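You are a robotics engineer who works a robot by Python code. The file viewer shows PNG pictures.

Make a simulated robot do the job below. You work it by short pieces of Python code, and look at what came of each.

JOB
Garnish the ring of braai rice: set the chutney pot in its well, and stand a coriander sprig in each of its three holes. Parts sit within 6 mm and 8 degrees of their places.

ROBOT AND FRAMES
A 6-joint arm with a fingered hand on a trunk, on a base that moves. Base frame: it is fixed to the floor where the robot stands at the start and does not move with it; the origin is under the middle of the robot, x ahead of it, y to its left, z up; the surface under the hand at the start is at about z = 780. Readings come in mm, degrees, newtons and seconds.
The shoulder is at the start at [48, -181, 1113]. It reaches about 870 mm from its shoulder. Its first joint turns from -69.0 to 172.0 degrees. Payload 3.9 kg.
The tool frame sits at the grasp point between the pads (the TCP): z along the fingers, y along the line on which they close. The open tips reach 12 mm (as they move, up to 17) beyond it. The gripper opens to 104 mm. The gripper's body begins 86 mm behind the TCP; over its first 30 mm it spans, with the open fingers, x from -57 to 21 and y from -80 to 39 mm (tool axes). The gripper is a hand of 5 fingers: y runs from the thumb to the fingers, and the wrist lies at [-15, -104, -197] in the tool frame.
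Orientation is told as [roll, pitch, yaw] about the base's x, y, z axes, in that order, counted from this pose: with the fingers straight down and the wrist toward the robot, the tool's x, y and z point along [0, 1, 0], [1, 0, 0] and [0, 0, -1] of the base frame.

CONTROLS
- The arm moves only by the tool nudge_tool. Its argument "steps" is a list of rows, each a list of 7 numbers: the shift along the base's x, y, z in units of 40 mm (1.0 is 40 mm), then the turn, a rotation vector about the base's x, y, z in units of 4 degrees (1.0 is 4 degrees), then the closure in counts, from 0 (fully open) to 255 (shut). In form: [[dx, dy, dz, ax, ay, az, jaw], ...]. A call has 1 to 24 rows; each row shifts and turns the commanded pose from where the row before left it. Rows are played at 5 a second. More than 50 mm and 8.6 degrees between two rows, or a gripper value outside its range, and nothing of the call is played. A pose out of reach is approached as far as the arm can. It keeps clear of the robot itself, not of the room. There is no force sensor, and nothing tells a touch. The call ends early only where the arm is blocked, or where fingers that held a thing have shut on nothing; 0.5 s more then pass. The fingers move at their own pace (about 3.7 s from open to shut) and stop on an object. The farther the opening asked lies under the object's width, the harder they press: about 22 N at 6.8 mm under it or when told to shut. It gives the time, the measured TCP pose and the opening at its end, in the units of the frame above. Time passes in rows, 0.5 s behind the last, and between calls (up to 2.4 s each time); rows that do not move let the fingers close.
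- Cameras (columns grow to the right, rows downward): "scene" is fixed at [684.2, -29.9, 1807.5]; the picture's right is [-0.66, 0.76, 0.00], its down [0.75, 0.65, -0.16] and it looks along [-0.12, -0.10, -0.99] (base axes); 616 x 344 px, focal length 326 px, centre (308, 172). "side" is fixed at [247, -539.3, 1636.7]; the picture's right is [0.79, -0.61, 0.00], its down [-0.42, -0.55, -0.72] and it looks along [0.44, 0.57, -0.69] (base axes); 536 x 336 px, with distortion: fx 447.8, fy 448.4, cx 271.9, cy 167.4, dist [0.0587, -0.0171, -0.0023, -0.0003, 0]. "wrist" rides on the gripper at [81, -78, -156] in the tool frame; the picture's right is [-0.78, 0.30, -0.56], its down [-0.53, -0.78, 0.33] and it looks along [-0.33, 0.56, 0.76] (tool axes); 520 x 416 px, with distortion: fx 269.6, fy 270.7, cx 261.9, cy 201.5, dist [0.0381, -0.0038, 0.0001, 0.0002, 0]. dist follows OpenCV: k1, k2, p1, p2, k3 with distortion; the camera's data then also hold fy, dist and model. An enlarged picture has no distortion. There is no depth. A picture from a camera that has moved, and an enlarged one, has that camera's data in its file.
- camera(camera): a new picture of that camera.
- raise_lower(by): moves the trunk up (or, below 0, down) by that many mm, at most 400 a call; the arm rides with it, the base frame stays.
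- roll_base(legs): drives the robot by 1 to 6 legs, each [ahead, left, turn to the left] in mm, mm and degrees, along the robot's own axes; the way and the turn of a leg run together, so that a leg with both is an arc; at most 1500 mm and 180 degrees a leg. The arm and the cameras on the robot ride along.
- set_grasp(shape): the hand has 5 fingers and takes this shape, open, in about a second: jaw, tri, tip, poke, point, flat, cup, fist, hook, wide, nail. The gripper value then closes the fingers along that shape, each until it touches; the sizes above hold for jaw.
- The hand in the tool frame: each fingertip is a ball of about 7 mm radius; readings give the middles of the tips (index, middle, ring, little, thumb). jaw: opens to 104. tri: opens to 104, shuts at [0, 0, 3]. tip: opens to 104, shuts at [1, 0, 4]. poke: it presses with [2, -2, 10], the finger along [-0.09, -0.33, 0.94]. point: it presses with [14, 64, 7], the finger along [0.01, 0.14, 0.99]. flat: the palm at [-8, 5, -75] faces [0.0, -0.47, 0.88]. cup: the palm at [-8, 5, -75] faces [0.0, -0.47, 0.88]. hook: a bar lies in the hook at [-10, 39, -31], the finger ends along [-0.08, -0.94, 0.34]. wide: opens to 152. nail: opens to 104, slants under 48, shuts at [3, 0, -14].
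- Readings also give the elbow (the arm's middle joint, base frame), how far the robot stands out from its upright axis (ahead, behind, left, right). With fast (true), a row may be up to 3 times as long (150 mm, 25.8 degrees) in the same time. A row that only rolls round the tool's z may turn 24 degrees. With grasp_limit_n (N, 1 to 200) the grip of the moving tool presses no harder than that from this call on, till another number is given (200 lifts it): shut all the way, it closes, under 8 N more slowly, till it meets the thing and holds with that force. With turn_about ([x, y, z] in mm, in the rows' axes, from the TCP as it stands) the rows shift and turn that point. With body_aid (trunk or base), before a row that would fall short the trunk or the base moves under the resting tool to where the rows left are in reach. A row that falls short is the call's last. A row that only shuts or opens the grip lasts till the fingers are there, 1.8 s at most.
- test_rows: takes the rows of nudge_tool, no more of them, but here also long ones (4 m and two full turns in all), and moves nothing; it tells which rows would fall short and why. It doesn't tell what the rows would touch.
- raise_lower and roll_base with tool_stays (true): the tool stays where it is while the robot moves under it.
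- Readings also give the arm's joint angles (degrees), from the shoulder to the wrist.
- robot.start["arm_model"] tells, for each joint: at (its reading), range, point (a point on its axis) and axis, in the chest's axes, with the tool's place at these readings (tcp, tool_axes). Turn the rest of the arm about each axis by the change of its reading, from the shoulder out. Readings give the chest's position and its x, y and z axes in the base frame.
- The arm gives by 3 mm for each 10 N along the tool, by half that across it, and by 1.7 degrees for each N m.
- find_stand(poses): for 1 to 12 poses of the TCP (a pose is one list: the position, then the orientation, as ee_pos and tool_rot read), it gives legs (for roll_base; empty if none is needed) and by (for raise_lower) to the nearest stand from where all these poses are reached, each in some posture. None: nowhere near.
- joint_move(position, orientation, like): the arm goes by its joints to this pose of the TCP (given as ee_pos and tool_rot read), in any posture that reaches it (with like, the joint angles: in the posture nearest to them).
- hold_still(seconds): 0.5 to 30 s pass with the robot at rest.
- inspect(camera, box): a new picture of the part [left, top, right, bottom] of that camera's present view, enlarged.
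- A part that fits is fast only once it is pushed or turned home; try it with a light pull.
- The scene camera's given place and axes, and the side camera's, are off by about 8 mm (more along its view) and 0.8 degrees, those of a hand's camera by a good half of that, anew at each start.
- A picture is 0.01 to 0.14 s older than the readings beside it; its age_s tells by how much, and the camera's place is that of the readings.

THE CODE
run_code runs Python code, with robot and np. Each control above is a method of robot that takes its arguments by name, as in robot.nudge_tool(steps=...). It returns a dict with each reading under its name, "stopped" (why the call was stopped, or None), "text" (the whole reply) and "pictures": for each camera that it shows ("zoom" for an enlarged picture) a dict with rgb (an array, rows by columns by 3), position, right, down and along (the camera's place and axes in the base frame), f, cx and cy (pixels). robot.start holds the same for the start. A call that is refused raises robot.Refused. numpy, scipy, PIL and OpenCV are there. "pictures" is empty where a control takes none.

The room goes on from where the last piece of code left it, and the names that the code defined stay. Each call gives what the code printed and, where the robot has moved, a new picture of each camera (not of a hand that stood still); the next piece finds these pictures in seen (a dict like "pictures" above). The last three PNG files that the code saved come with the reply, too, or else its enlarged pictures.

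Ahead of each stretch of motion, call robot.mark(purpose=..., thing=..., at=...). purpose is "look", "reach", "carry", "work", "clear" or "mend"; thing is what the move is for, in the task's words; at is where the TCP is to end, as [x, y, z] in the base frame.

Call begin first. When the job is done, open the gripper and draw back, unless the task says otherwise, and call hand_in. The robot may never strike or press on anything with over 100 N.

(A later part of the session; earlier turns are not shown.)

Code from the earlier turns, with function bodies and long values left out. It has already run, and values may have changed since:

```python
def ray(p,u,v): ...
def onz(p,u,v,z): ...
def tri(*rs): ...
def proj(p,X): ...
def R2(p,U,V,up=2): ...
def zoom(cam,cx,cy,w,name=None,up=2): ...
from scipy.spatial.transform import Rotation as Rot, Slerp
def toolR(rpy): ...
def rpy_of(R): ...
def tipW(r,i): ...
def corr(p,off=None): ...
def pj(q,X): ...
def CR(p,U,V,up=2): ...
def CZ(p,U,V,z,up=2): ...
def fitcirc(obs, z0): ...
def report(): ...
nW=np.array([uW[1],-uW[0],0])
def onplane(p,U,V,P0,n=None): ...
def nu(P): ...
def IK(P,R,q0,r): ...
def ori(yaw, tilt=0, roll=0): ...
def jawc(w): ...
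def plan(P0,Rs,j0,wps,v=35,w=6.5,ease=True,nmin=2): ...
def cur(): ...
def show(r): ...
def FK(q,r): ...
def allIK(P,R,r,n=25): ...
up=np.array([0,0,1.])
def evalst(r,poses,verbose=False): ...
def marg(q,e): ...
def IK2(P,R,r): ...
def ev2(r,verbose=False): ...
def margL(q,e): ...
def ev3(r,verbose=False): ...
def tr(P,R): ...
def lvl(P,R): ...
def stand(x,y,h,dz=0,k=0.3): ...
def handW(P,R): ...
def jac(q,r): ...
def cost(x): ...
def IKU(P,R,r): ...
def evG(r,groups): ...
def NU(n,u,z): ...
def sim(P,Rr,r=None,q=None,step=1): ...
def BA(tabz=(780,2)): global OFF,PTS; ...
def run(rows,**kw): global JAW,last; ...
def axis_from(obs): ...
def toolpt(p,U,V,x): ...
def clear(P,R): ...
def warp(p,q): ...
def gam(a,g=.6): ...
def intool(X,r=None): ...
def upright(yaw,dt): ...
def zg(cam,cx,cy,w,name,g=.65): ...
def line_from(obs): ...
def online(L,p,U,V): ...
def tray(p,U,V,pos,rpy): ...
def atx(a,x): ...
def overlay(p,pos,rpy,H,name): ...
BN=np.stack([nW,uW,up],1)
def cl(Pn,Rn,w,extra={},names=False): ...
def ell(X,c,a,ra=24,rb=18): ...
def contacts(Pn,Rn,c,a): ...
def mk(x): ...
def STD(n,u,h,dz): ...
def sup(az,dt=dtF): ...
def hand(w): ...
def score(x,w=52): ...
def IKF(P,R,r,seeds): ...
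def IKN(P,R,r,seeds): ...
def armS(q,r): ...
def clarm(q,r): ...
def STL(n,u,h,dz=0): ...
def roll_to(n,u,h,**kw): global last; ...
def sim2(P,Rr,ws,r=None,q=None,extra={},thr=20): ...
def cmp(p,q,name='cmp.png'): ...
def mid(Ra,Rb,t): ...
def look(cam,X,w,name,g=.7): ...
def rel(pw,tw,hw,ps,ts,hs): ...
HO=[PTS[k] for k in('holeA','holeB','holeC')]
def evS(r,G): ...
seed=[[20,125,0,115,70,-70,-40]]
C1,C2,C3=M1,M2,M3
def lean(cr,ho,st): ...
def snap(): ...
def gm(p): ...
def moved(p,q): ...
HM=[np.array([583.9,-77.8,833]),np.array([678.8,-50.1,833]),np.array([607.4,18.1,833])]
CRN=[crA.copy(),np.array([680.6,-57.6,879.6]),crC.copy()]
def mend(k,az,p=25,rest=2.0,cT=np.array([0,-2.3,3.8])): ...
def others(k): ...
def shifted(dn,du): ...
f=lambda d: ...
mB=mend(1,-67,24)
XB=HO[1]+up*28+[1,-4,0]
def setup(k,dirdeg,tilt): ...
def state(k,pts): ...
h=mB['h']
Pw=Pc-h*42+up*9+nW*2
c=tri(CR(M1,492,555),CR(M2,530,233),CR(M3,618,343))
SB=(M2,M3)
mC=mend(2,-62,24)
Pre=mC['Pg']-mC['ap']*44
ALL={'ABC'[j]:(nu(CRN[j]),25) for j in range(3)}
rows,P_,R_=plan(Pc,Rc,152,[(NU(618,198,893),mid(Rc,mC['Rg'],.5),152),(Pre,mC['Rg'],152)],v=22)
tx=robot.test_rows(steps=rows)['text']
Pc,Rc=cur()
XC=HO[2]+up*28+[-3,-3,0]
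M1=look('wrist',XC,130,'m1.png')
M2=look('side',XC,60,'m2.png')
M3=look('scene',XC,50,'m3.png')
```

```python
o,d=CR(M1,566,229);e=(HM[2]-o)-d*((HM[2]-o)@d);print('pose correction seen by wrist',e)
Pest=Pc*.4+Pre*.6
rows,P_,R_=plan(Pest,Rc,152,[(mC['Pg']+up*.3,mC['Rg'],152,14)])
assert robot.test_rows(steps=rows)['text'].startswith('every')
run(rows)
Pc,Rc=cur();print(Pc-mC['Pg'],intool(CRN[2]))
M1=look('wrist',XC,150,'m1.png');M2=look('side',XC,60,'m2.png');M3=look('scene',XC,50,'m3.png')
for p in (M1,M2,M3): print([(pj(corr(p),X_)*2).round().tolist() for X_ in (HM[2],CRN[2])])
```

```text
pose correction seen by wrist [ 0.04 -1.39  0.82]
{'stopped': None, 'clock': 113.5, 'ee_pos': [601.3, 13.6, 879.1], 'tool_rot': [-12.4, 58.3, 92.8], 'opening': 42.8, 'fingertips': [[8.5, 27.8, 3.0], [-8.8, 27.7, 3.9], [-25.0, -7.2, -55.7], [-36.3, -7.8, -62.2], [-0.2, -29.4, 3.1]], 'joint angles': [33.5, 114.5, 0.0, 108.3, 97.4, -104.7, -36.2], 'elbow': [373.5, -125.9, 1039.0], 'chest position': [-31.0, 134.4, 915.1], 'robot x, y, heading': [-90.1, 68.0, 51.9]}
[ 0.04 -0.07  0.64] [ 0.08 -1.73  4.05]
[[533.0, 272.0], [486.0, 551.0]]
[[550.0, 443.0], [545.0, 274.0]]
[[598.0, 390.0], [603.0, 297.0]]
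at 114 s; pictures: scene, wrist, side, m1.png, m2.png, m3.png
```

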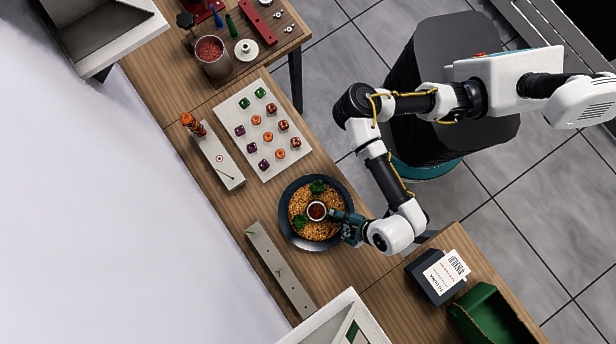

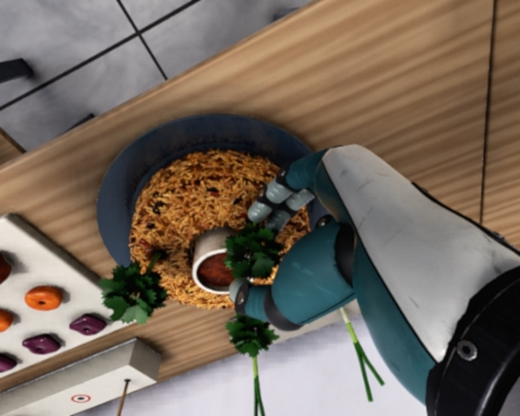

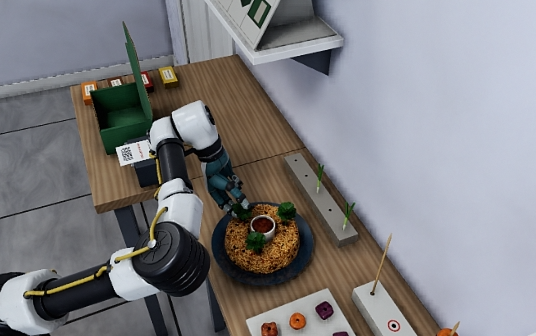

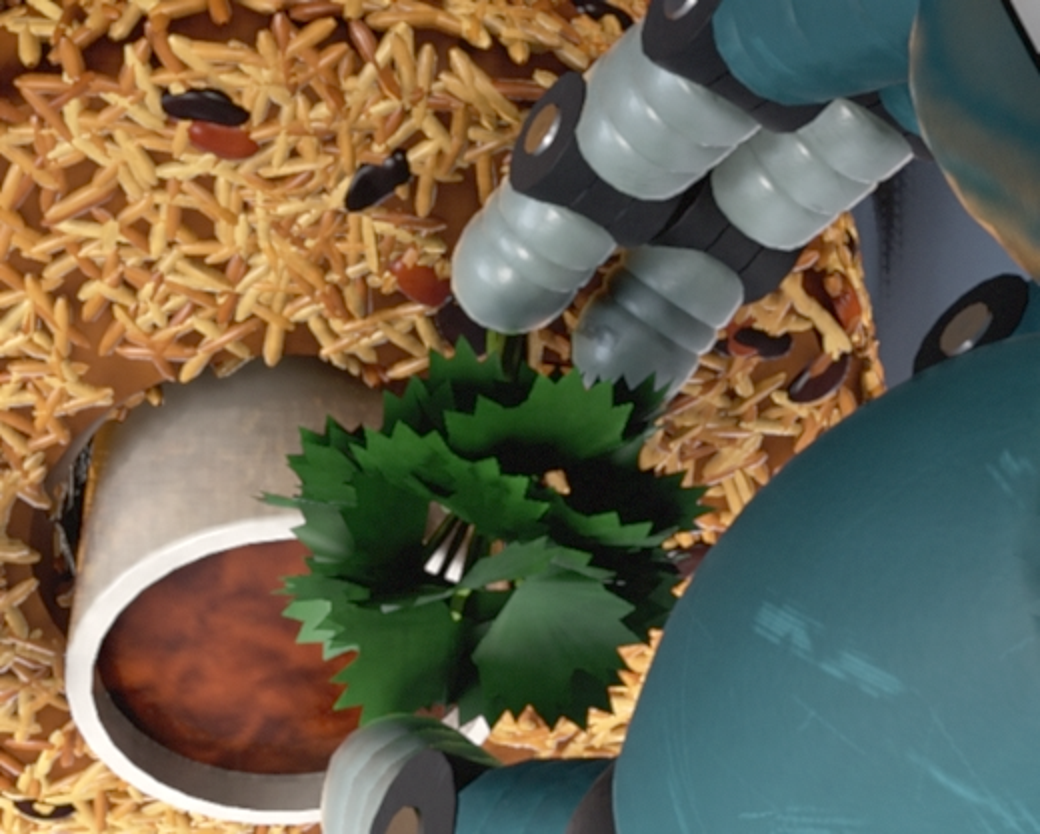

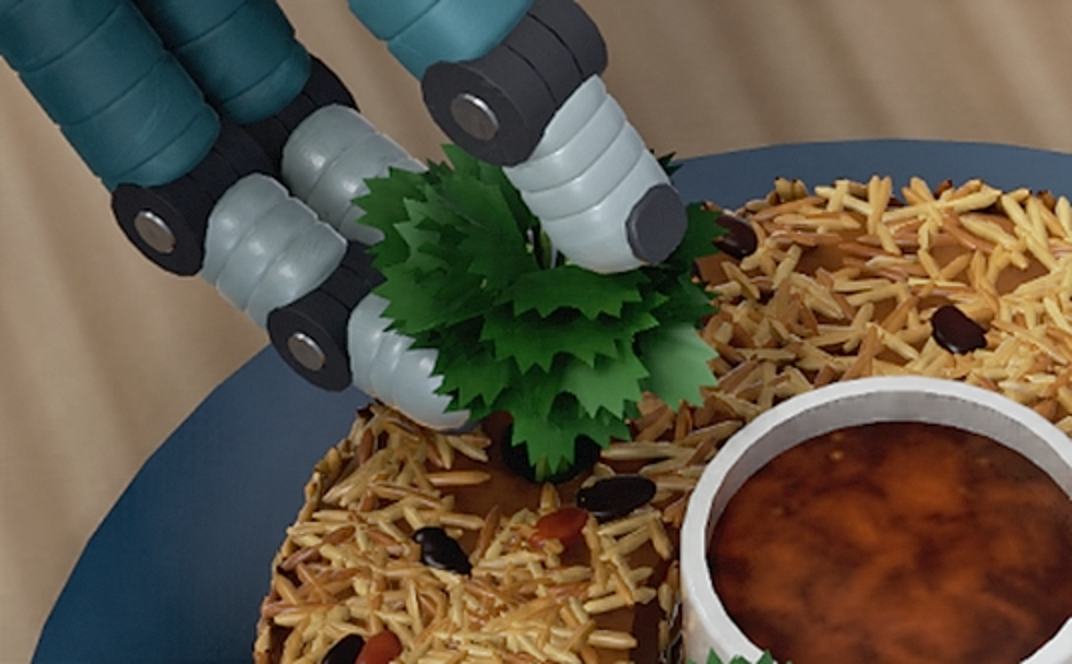

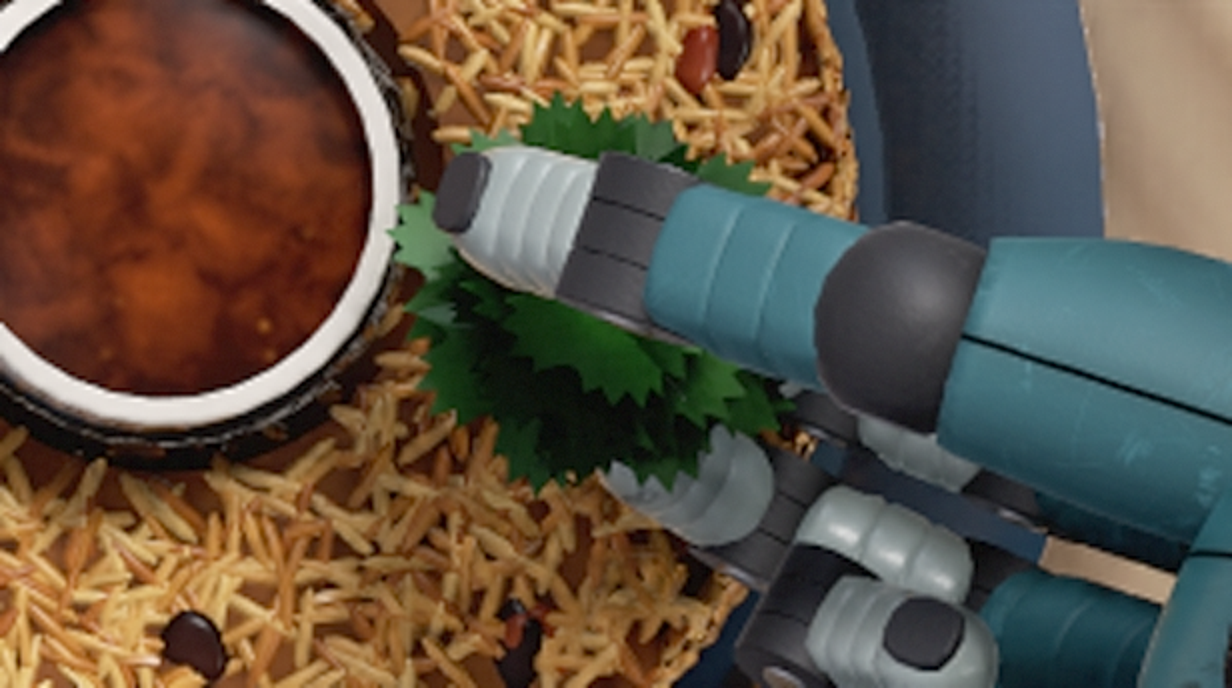

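```python
Cs0,Cc0=M2,M3
run([[0]*6+[255.]]*2,grasp_limit_n=4)
print('B moved',moved(SB[0],look('side',XB,60,'m2.png')))
M1=look('wrist',XC,150,'m1.png');M2=look('side',XC,60,'m2.png');M3=look('scene',XC,50,'m3.png')
```

```text
{'stopped': None, 'clock': 115.7, 'ee_pos': [601.1, 13.8, 879.3], 'tool_rot': [-12.6, 58.5, 93.0], 'opening': 24.6, 'fingertips': [[7.8, 13.3, 3.5], [-9.4, 18.7, 4.1], [-23.4, -6.8, -61.2], [-35.7, -7.9, -65.5], [-0.2, -25.6, 2.5]], 'joint angles': [33.4, 114.6, 0.0, 108.3, 97.4, -104.6, -36.2], 'elbow': [371.6, -125.3, 1040.0], 'chest position': [-31.2, 134.6, 915.1], 'robot x, y, heading': [-90.1, 68.0, 51.9]}
B moved ([-0.02, 0.03], -0.0, 0.994)
at 116 s; pictures: scene, wrist, side, m1.png, m2.png, m3.png
```

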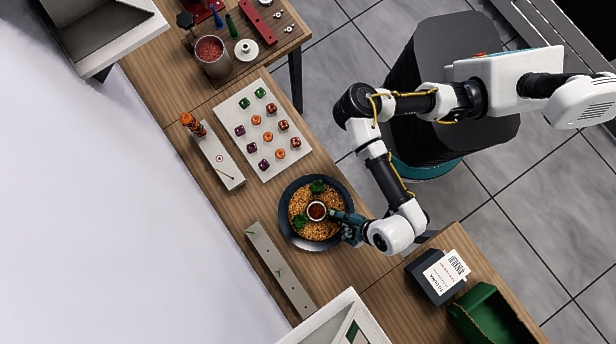

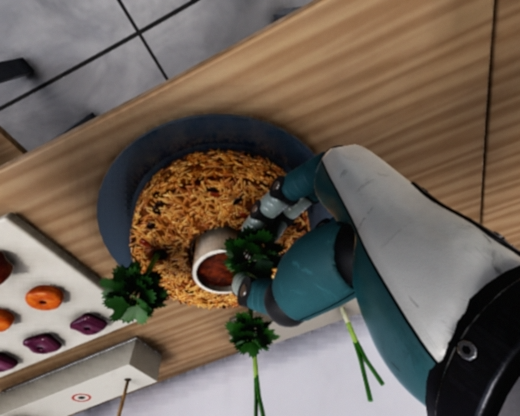

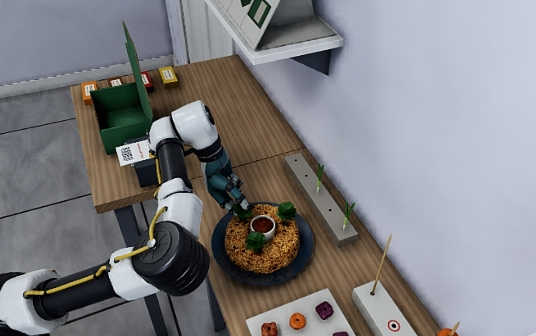

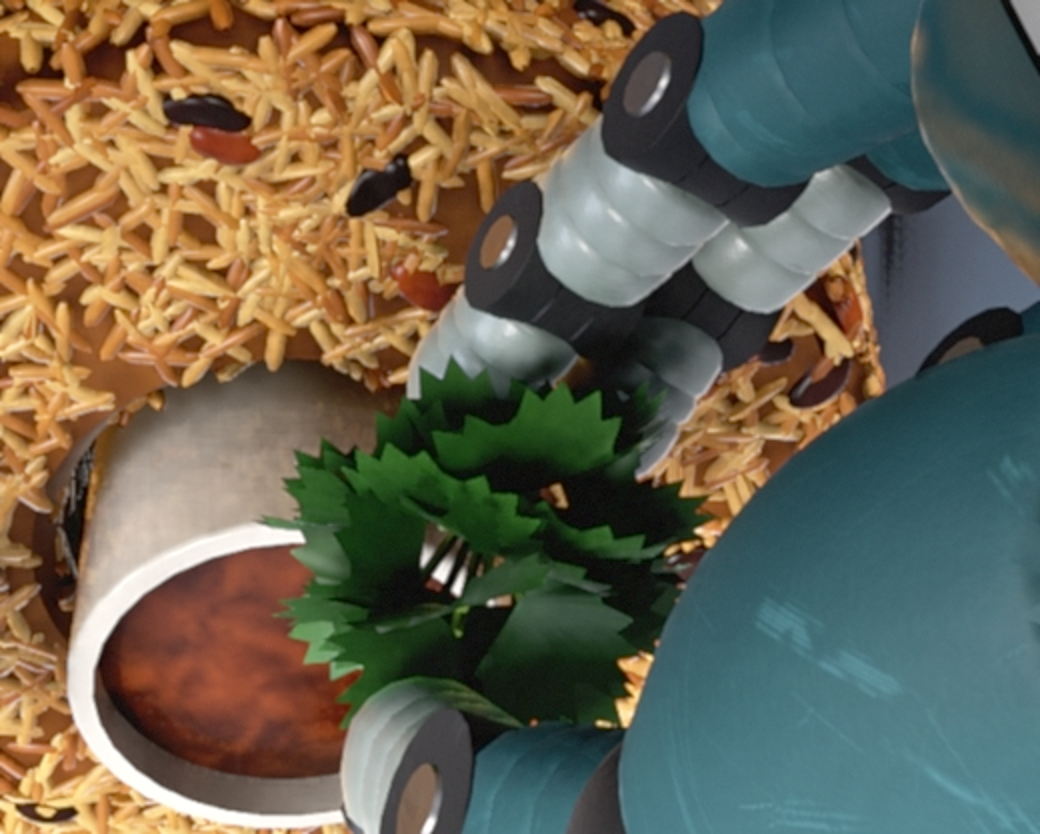

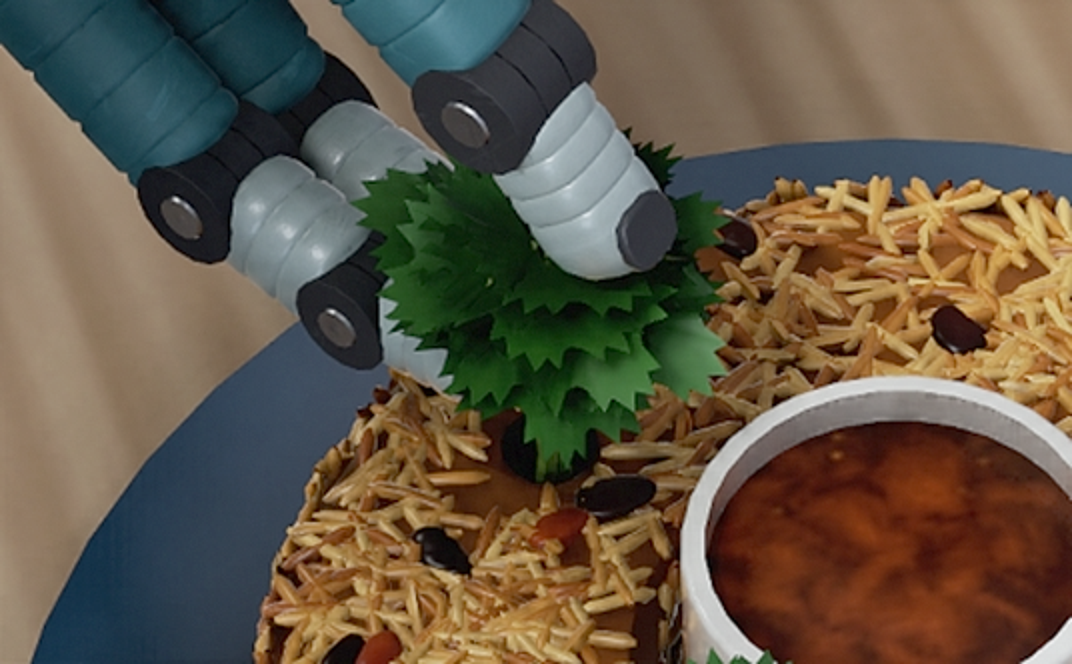

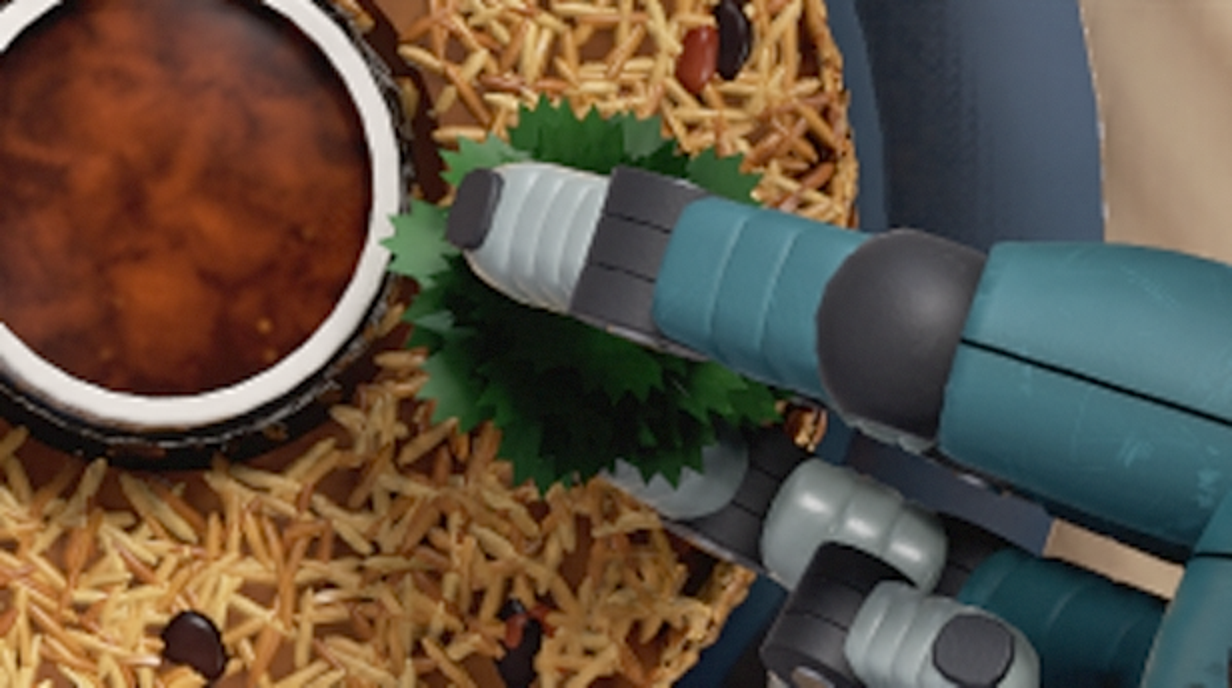

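```python
Pg,Rg=cur();L,ptsC=setup(2,-119,9.3);state(2,ptsC);Cs1,Cc1,Cw1=M2,M3,M1
Q=Rot.from_rotvec(-np.cross(up,L)*np.radians(7.4)).as_matrix();piv=HM[2]-up*8+L*1.1
Pu=piv+Q@(Pg-piv)+up*.7;Ru=Q@Rg
rows,P_,R_=plan(Pg,Rg,255,[(Pu,Ru,255)],w=3.5);print(len(rows),Pu)
run(rows);state(2,ptsC)
M1=look('wrist',XC,150,'m1.png');M2=look('side',XC,60,'m2.png');M3=look('scene',XC,50,'m3.png')
cc=Pu+Q@(CRN[2]+[.4,-.6,1]-Pg)
for p in (M1,M2,M3): print([(pj(corr(p),X_)*2).round().tolist() for X_ in (HM[2],Pu+Ru@ptsC[1],cc,CRN[2]+[.4,-.6,1])])
```

```text
tip [  1.18   2.12 -29.8 ] mouth [-1.18 -2.12 -0.2 ] crown [-4.82 -8.69 45.69] tilt [-4.55 -8.21]
4 [604.51  19.96 880.28]
{'stopped': None, 'clock': 117.0, 'ee_pos': [605.2, 19.0, 879.4], 'tool_rot': [-3.6, 64.4, 100.5], 'opening': 24.6, 'fingertips': [[7.8, 13.3, 3.5], [-9.7, 17.8, 4.2], [-24.5, -5.9, -62.0], [-37.1, -7.0, -67.0], [-0.2, -25.6, 2.5]], 'joint angles': [22.4, 124.4, 0.0, 104.3, 104.2, -99.4, -39.3], 'elbow': [368.8, -88.6, 1085.2], 'chest position': [-31.1, 134.8, 915.1], 'robot x, y, heading': [-90.1, 68.0, 51.9]}
tip [  0.51  -1.19 -30.26] mouth [ 0.01 -2.12 -0.28] crown [-0.78 -3.55 46.19] tilt [-0.97 -1.77]
[[566.0, 272.0], [555.0, 276.0], [527.0, 561.0], [460.0, 558.0]]
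[[550.0, 443.0], [551.0, 448.0], [544.0, 221.0], [550.0, 271.0]]
[[598.0, 390.0], [595.0, 379.0], [621.0, 354.0], [597.0, 296.0]]
at 117 s; pictures: scene, wrist, side, m1.png, m2.png, m3.png
```

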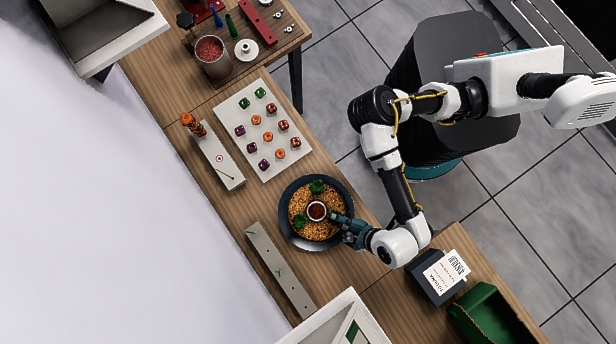

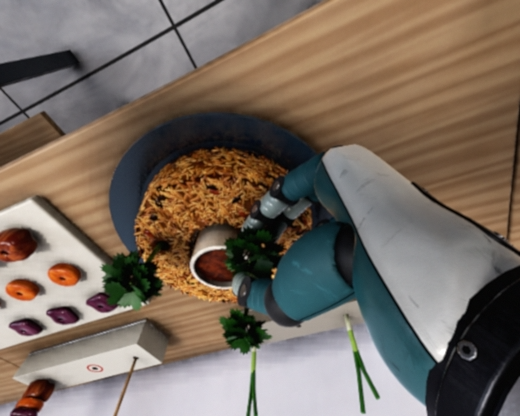

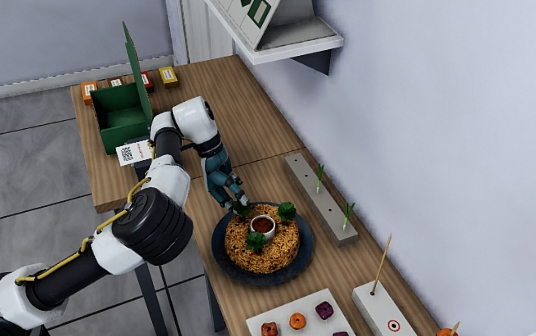

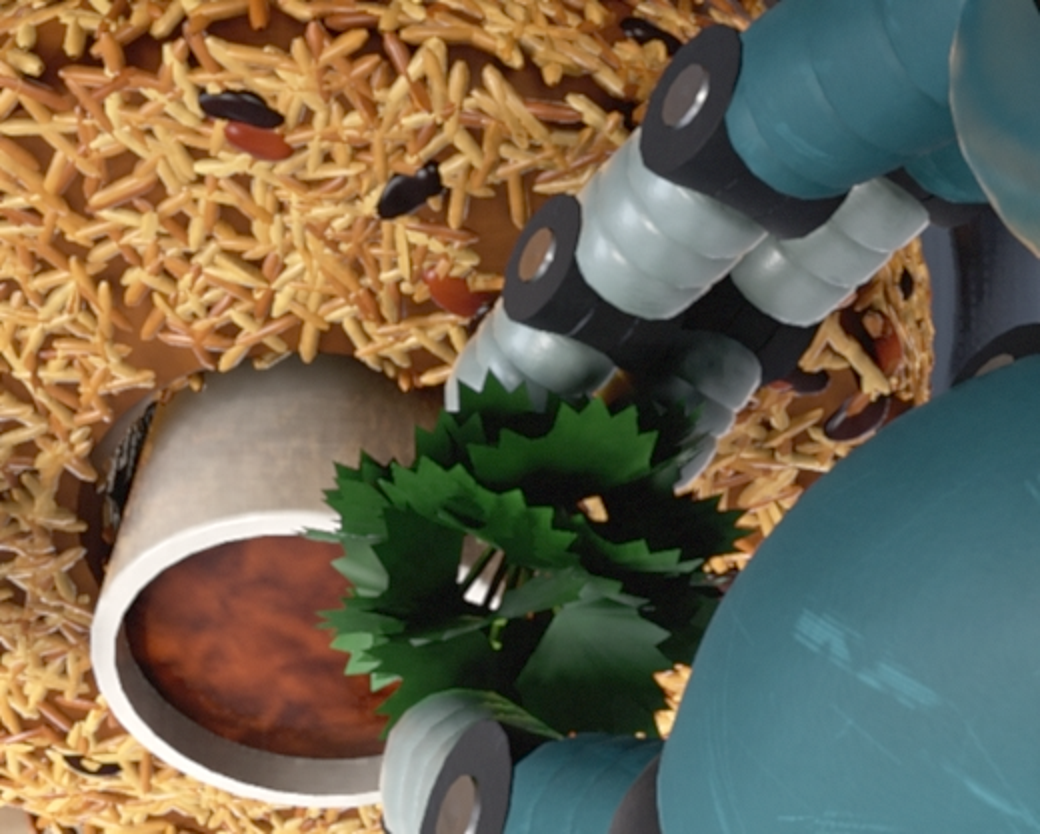

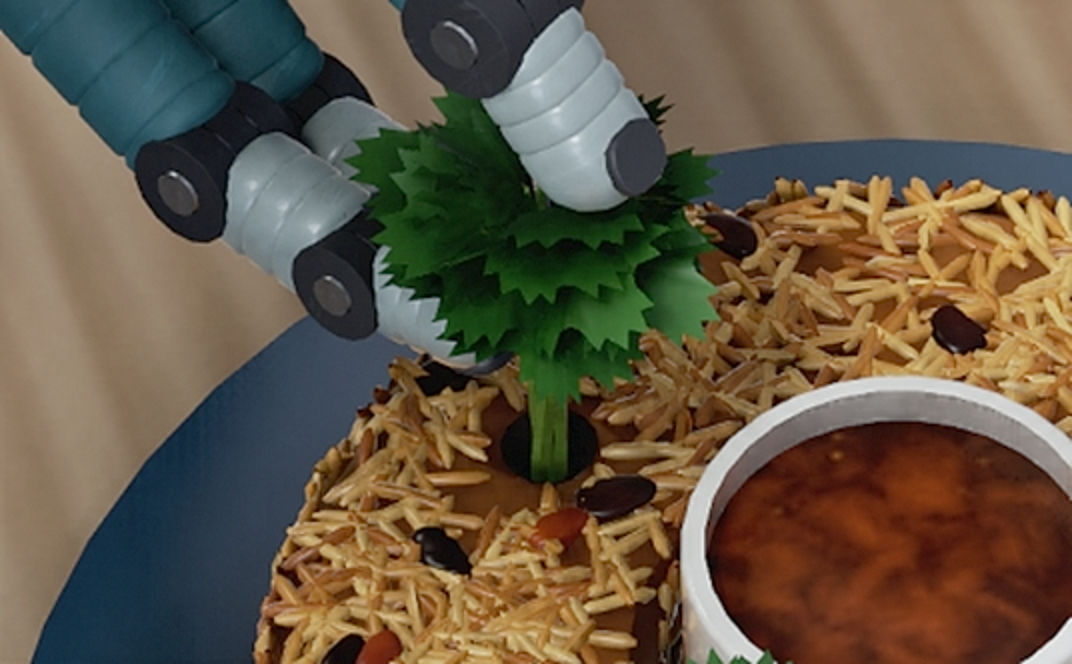

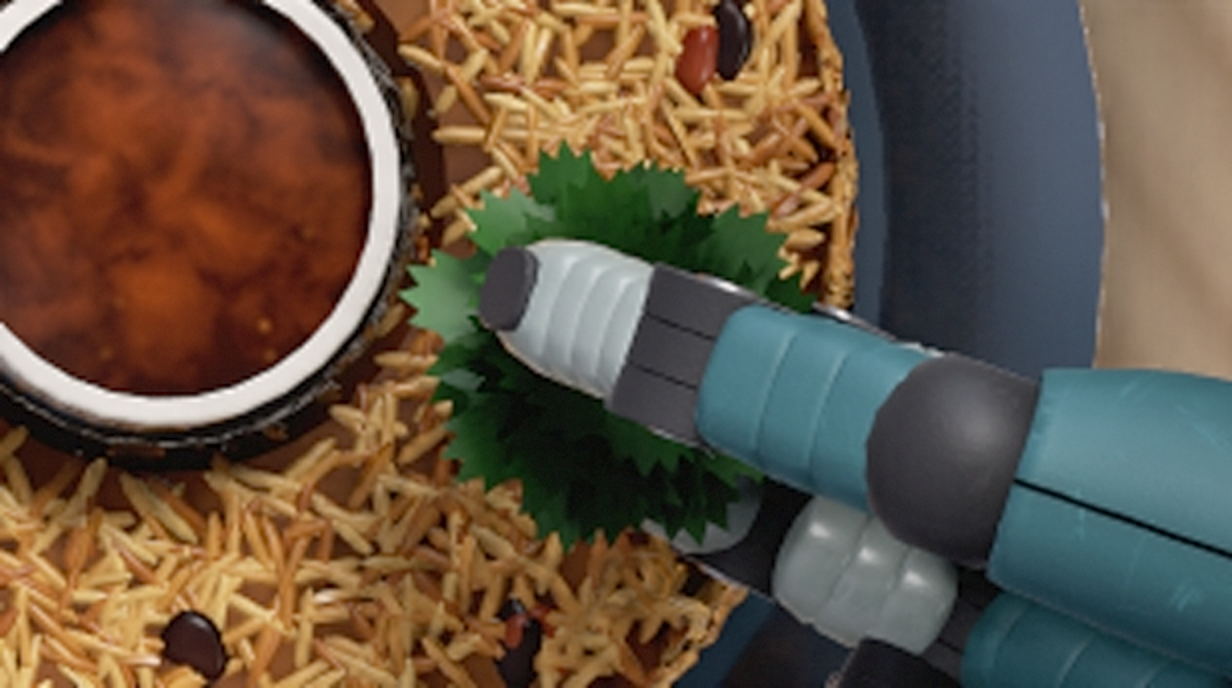

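```python
rows=[[0,0,-1.8/40,0,0,0,255.],[0,0,-1.8/40,0,0,0,255.],[0,0,-1.4/40,0,0,0,255.]]
run(rows);state(2,ptsC)
print('B moved',moved(SB[0],look('side',XB,60,'m2.png')))
M2=look('side',XC,60,'m2.png');M3=look('scene',XC,50,'m3.png')
# stands for the near sprig
Pc,Rc=cur()
for dn,du in ((0,0),(-40,0),(-80,0),(0,-60),(-40,-60),(-80,-60),(0,-120),(-40,-120),(-80,-120),(0,-180),(-40,-180),(0,-240)):
    r=shifted(dn,du);o=[]
    for az in (-55,-45,-35,-20,0):
        m=mend(0,az,27);o.append((az,min(IKN(P,R,r,seed)[0] for P,R in ((m['Pg']-m['ap']*44,m['Rg']),(m['Pg'],m['Rg']),(m['Pu'],m['Ru']),(m['Pu']-m['h']*44+up*8,m['Ru'])))))
    print(dn,du,o)
for az in (-55,-45,-35,-20,0):
    m=mend(0,az,27);print(az,'pre',f(cl(nu(m['Pg']-m['ap']*44),BN.T@m['Rg'],43,others(0),True)),'grasp',f(cl(nu(m['Pg']),BN.T@m['Rg'],43,others(0),True)),'open',f(cl(nu(m['Pu']+up),BN.T@m['Ru'],43,others(0),True)))
```

```text
{'stopped': None, 'clock': 118.0, 'ee_pos': [603.6, 21.1, 876.0], 'tool_rot': [-3.8, 64.4, 100.5], 'opening': 24.1, 'fingertips': [[7.8, 13.3, 3.5], [-9.7, 17.8, 4.2], [-24.5, -5.9, -62.0], [-37.1, -7.0, -67.0], [-0.4, -26.1, 3.3]], 'joint angles': [22.1, 124.0, 0.0, 104.6, 103.7, -99.2, -38.9], 'elbow': [371.4, -86.8, 1082.6], 'chest position': [-31.4, 133.8, 915.0], 'robot x, y, heading': [-90.1, 68.0, 51.9]}
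tip [ -0.97   0.94 -33.66] mouth [-1.51  0.   -3.68] crown [-2.36 -1.44 42.79] tilt [-1.05 -1.79]
B moved ([-0.02, 0.03], -0.0, 0.996)
0 0 [(-55, -85.8), (-45, -98.3), (-35, -111.5), (-20, -132.1), (0, -159.8)]
-40 0 [(-55, -68.6), (-45, -82.7), (-35, -97.4), (-20, -122.1), (0, -162.6)]
-80 0 [(-55, -47.0), (-45, -62.2), (-35, -78.4), (-20, -111.1), (0, -151.5)]
0 -60 [(-55, -35.8), (-45, -48.4), (-35, -62.1), (-20, -83.9), (0, -114.4)]
-40 -60 [(-55, -23.4), (-45, -37.5), (-35, -52.5), (-20, -75.9), (0, -116.6)]
-80 -60 [(-55, 3.5), (-45, -21.9), (-35, -37.9), (-20, -66.3), (0, -110.2)]
0 -120 [(-55, 7.6), (-45, 11.4), (-35, -12.3), (-20, -35.3), (0, -67.8)]
-40 -120 [(-55, 8.9), (-45, 13.7), (-35, 6.0), (-20, -29.8), (0, -69.8)]
-80 -120 [(-55, 8.9), (-45, 13.8), (-35, 16.5), (-20, -20.0), (0, -65.8)]
0 -180 [(-55, -32.6), (-45, -22.2), (-35, 0.3), (-20, 10.2), (0, -20.8)]
-40 -180 [(-55, -24.2), (-45, -11.8), (-35, 3.6), (-20, 13.9), (0, -22.6)]
0 -240 [(-55, -82.3), (-45, -70.5), (-35, -56.0), (-20, -30.2), (0, 9.1)]
-55 pre {'ring': 0.9, 'C': -5.8} grasp {'ring': 2.4, 'pot': 9.0, 'C': -10.3} open {'ring': 3.3, 'pot': 5.6, 'C': -15.7}
-45 pre {'ring': -1.1, 'C': 9.0} grasp {'ring': 1.5, 'pot': 13.6, 'C': -3.1} open {'ring': 3.1, 'pot': 9.9, 'C': -10.5}
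-35 pre {'ring': -3.0} grasp {'ring': 0.5, 'pot': 16.6, 'C': 4.2} open {'ring': 3.0, 'pot': 12.8, 'C': -2.4}
-20 pre {'ring': 0.8} grasp {'ring': -1.6, 'C': 18.6} open {'ring': 2.7, 'pot': 17.0, 'C': 11.5}
0 pre {'ring': 7.6} grasp {'ring': -2.8} open {'ring': 2.4}
at 118 s; pictures: scene, wrist, side, m2.png, m3.png
```

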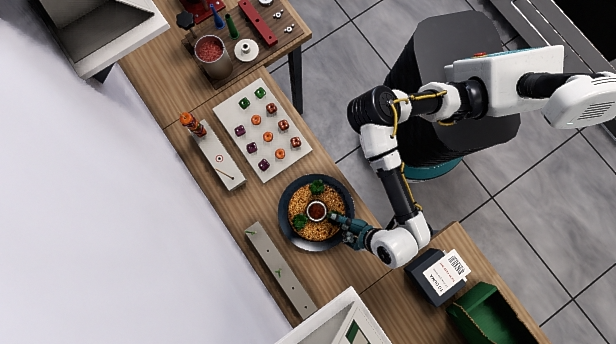

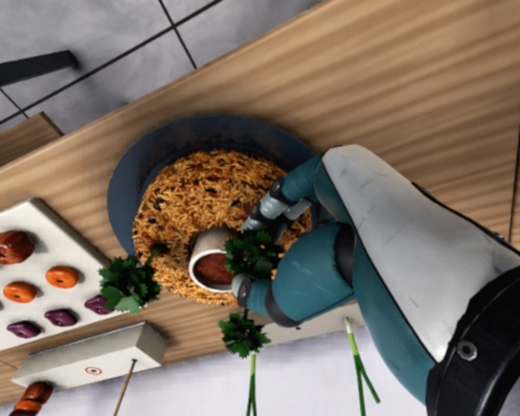

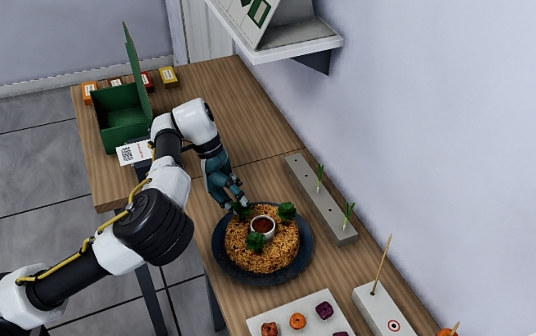

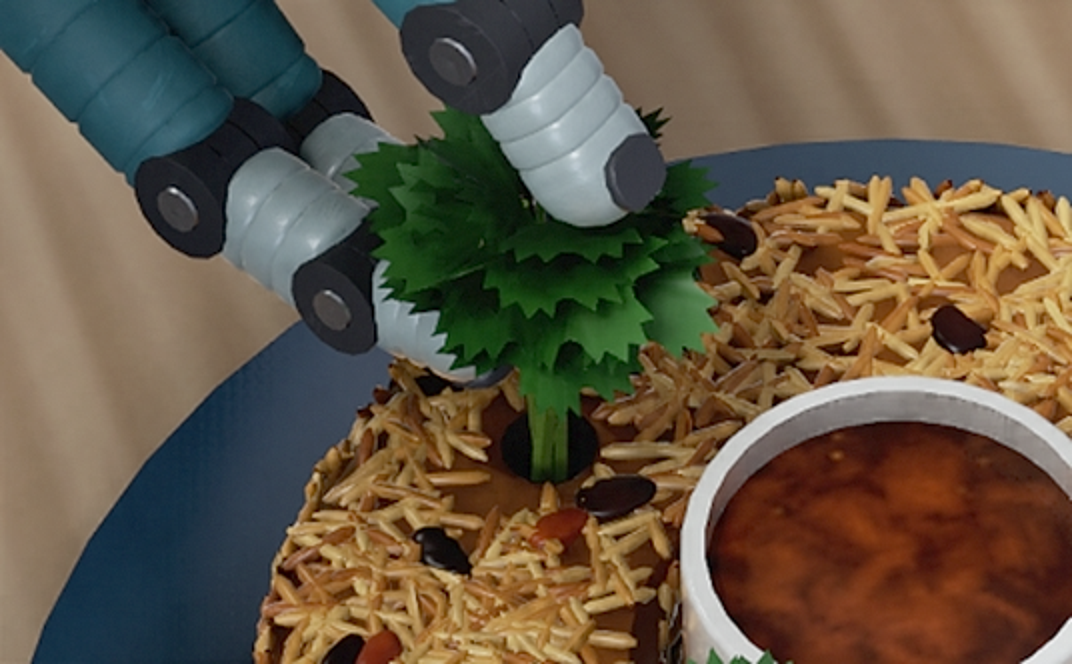

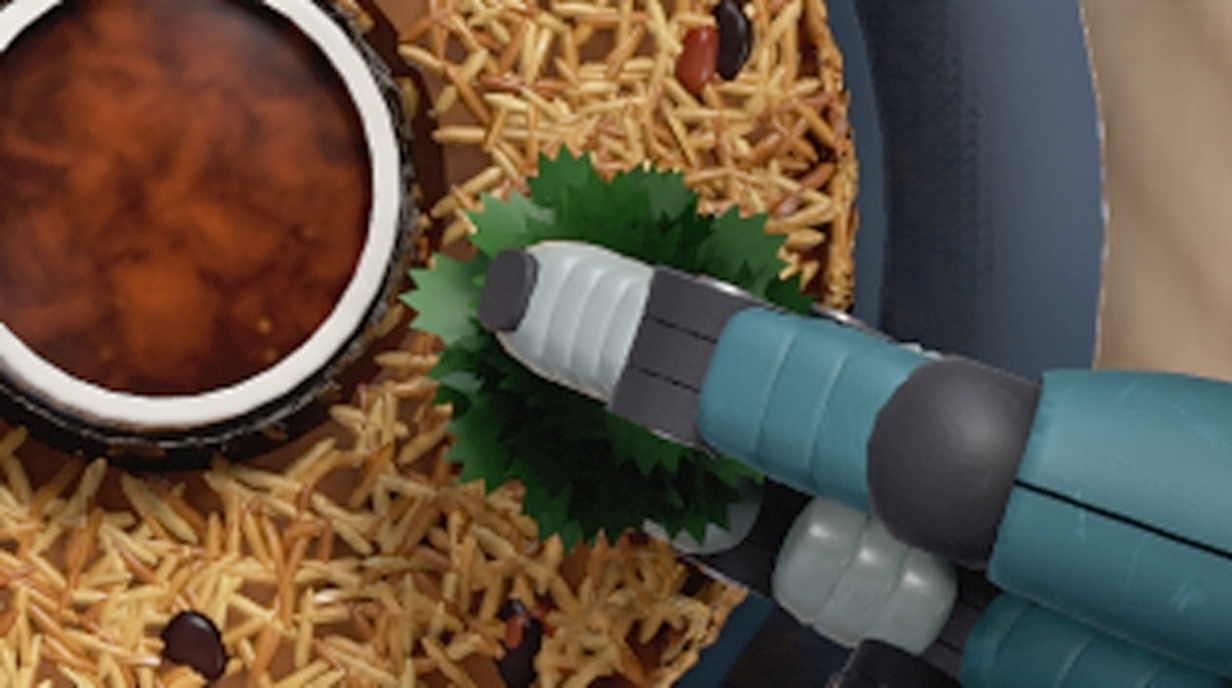

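```python
Pk=np.array([604.5,20,875.3]);h=mC['h'];Pw=Pk-h*44+up*13
robot.mark(purpose="clear",thing="coriander sprig in the left hole",at=[float(x) for x in Pw])
rows,P_,R_=plan(Pk+up*5.5,Rc,150,[(Pk-h*18+up*8,Rc,150,10),(Pw,Rc,150,14)])
sim2(P_,R_,43,extra=others(2),thr=20)
rows=[[0]*6+[174.],[0,0,2.5/40,0,0,0,150.],[0,0,3/40,0,0,0,150.]]+rows
assert robot.test_rows(steps=rows)['text'].startswith('every')
run(rows)
print('B moved',moved(SB[0],look('side',XB,60,'m2.png')))
M1=look('wrist',XC,130,'m1.png');M2=look('side',XC,60,'m2.png');M3=look('scene',XC,50,'m3.png');SC=(M2,M3)
for p in (M1,M2,M3): print([(pj(corr(p),X_)*2).round().tolist() for X_ in (HM[2],HM[2]+up*46,CRN[2])])
```

```text
[582. 165. 881.] [ 22 124 104 104 -99 -40] 0.0 0.57 {'ring': (3.9, 'mid1')}
[580. 168. 881.] [ 21 125 103 105 -98 -40] 0.0 0.59 {'ring': (4.5, 'mid1')}
[576. 177. 883.] [ 19 128 103 107 -96 -39] 0.0 0.63 {'ring': (9.8, 'mid0h')}
[570. 187. 884.] [ 17 131 103 110 -94 -39] 0.0 0.68 {'ring': (16.1, 'mid0')}
[564. 198. 887.] [ 15 135 102 113 -91 -39] 0.0 0.73 {}
[561. 203. 888.] [ 14 137 102 115 -90 -40] 0.0 0.76 {}
{'stopped': None, 'clock': 120.5, 'ee_pos': [593.8, 61.5, 888.8], 'tool_rot': [-3.9, 64.4, 100.6], 'opening': 42.8, 'fingertips': [[8.7, 27.8, 4.3], [-9.0, 27.9, 3.8], [-25.0, -7.0, -56.3], [-36.7, -7.6, -61.5], [-0.1, -29.1, 2.6]], 'joint angles': [15.1, 137.0, 0.0, 102.8, 115.0, -90.5, -39.1], 'elbow': [350.4, -31.6, 1131.5], 'chest position': [-31.7, 134.8, 915.1], 'robot x, y, heading': [-90.1, 68.0, 51.9]}
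B moved ([-0.02, 0.04], -0.1, 0.992)
[[588.0, 249.0], [542.0, 558.0], [446.0, 561.0]]
[[550.0, 443.0], [539.0, 212.0], [545.0, 274.0]]
[[598.0, 390.0], [633.0, 381.0], [603.0, 297.0]]
at 121 s; pictures: scene, wrist, side, m1.png, m2.png, m3.png
```

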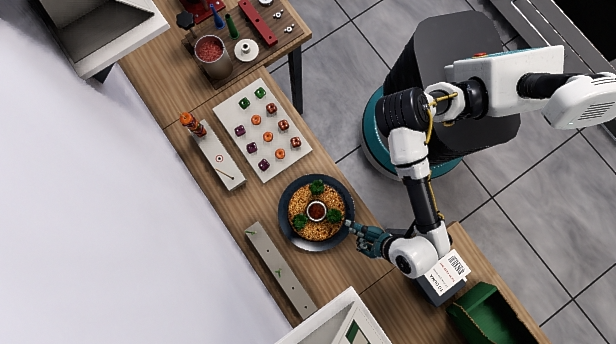

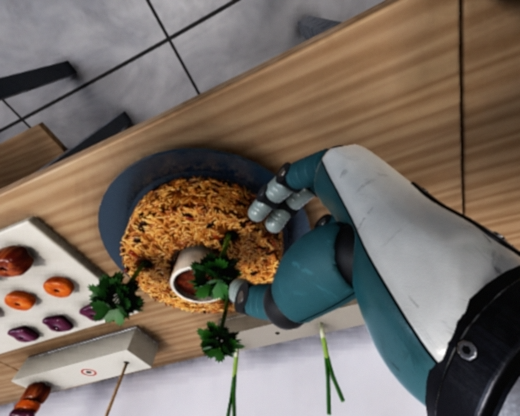

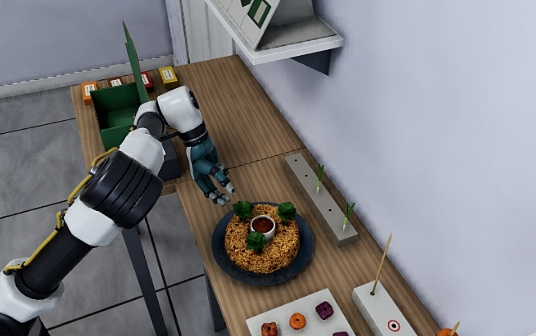

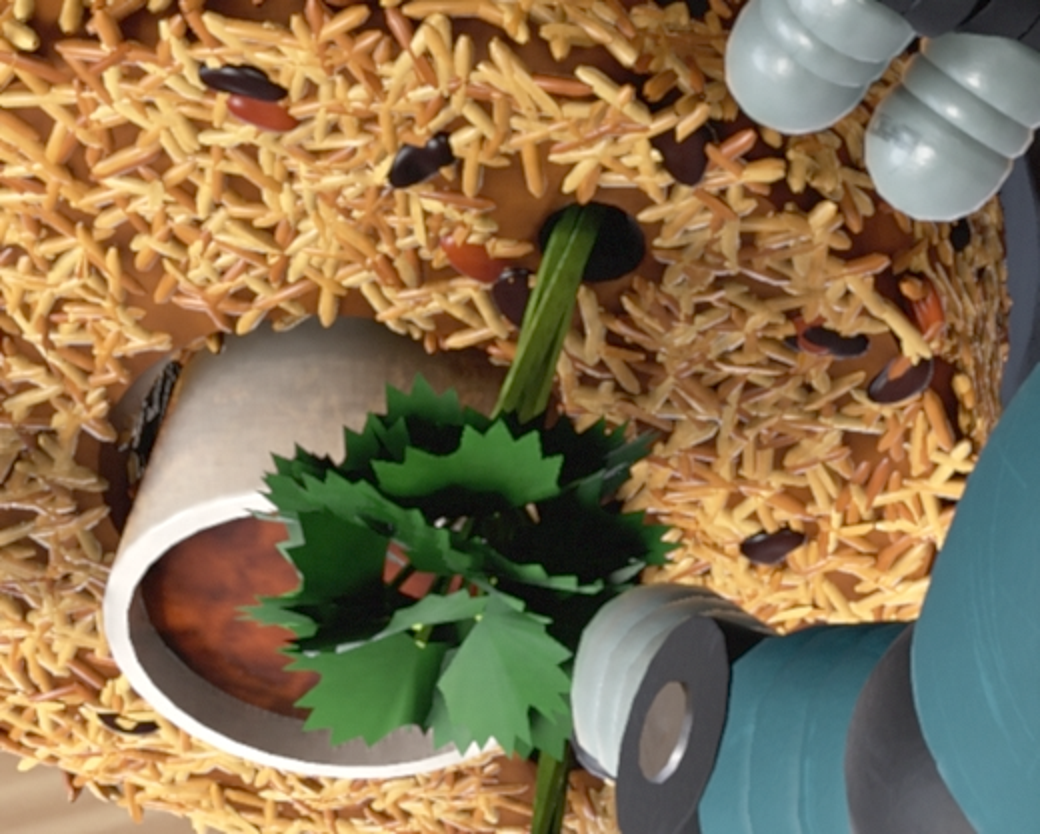

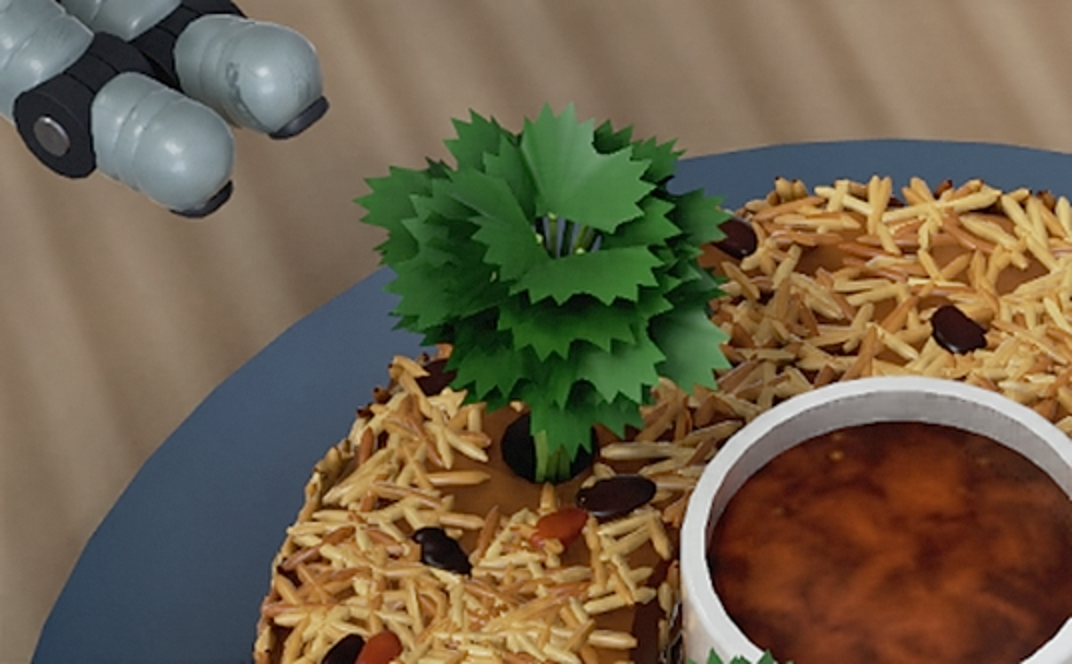

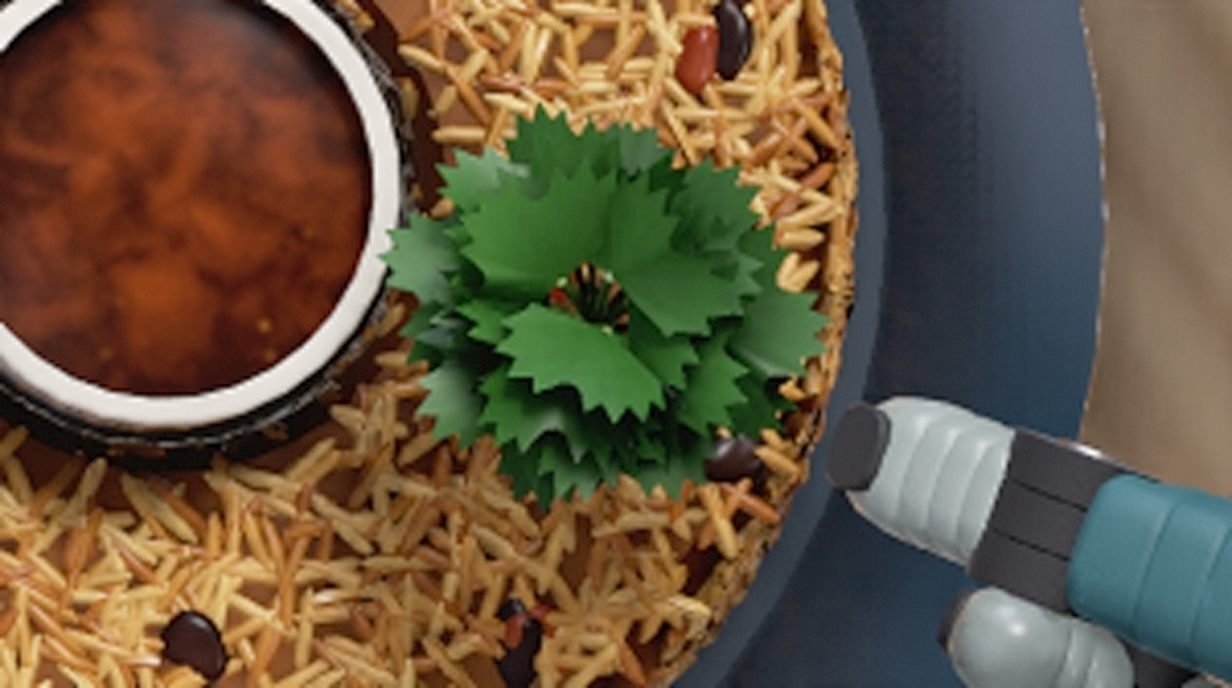

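```python
c=tri(CR(M1,460,563),CR(M2,553,270),CR(M3,603,308));print(c,c[0]-HM[2])
print('pressed',tri(CR(M2,542,232),CR(M3,616,351))[0]-HM[2],'rest0',tri(CR(M2,545,274),CR(M3,603,297))[0]-HM[2])
print('move',moved(Cs0,M2) if 0 else '', moved(C3,M3),moved(C2,M2))
CRN[2]=np.array([603.4,9.7,878.8])
mC=mend(2,-62,21,cT=np.array([0,-1.2,4.6]));Pc,Rc=cur();print(mC['th'],nu(mC['Pg']),nu(mC['Pu']))
Pest=(Pc+Pw)/2
rows,P_,R_=plan(Pest,Rc,150,[(mC['Pg']-mC['ap']*26,mid(Rc,mC['Rg'],.9),150,14),(mC['Pg'],mC['Rg'],150,12)],w=4)
sim2(P_,R_,43,extra=dict(others(2),C=(nu(CRN[2]),15)),thr=20)
print(cl(nu(mC['Pu']),BN.T@mC['Ru'],34,{},True),cl(nu(mC['Pu']+up*2),BN.T@mC['Ru'],43,{},True))
print(robot.test_rows(steps=rows)['text'][:22])
```

```text
(array([603.54,   9.98, 878.11]), [0.1, 0.4, 0.4]) [-3.86 -8.12 45.11]
pressed [-1.56 -3.49 46.41] rest0 [-5.08 -8.71 45.56]
move  ([-0.66, 1.79], -3.5, 0.966) ([1.42, -1.28], -2.7, 0.947)
8.700050918990563 [581.16 158.42 879.87] [582.61 165.53 880.13]
[561. 203. 889.] [ 15 136 102 114 -91 -40] 0.0 0.75 {}
[563. 198. 887.] [ 17 134 103 112 -91 -39] 0.0 0.71 {}
[567. 187. 884.] [ 20 129 105 108 -94 -37] 0.0 0.62 {'ring': (17.5, 'idx0'), 'C': (14.3, 'th0')}
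[570. 178. 882.] [ 24 125 107 104 -97 -36] 0.0 0.55 {'ring': (12.2, 'mid0h'), 'C': (7.8, 'th0')}
[574. 169. 881.] [  26  121  107  101 -100  -36] 0.0 0.5 {'ring': (7.1, 'mid1'), 'C': (4.6, 'th0')}
[579. 161. 880.] [  29  118  107   98 -102  -37] 0.0 0.45 {'ring': (4.8, 'mid1'), 'C': (4.8, 'th0')}
[581. 158. 880.] [  29  117  107   97 -103  -37] 0.0 0.43 {'ring': (4.7, 'mid1'), 'C': (5.9, 'th0')}
{'ring': (5.6, 'mid1')} {'ring': (4.0, 'mid1')}
every row is in reach
at 121 s; pictures: scene, wrist, side
```

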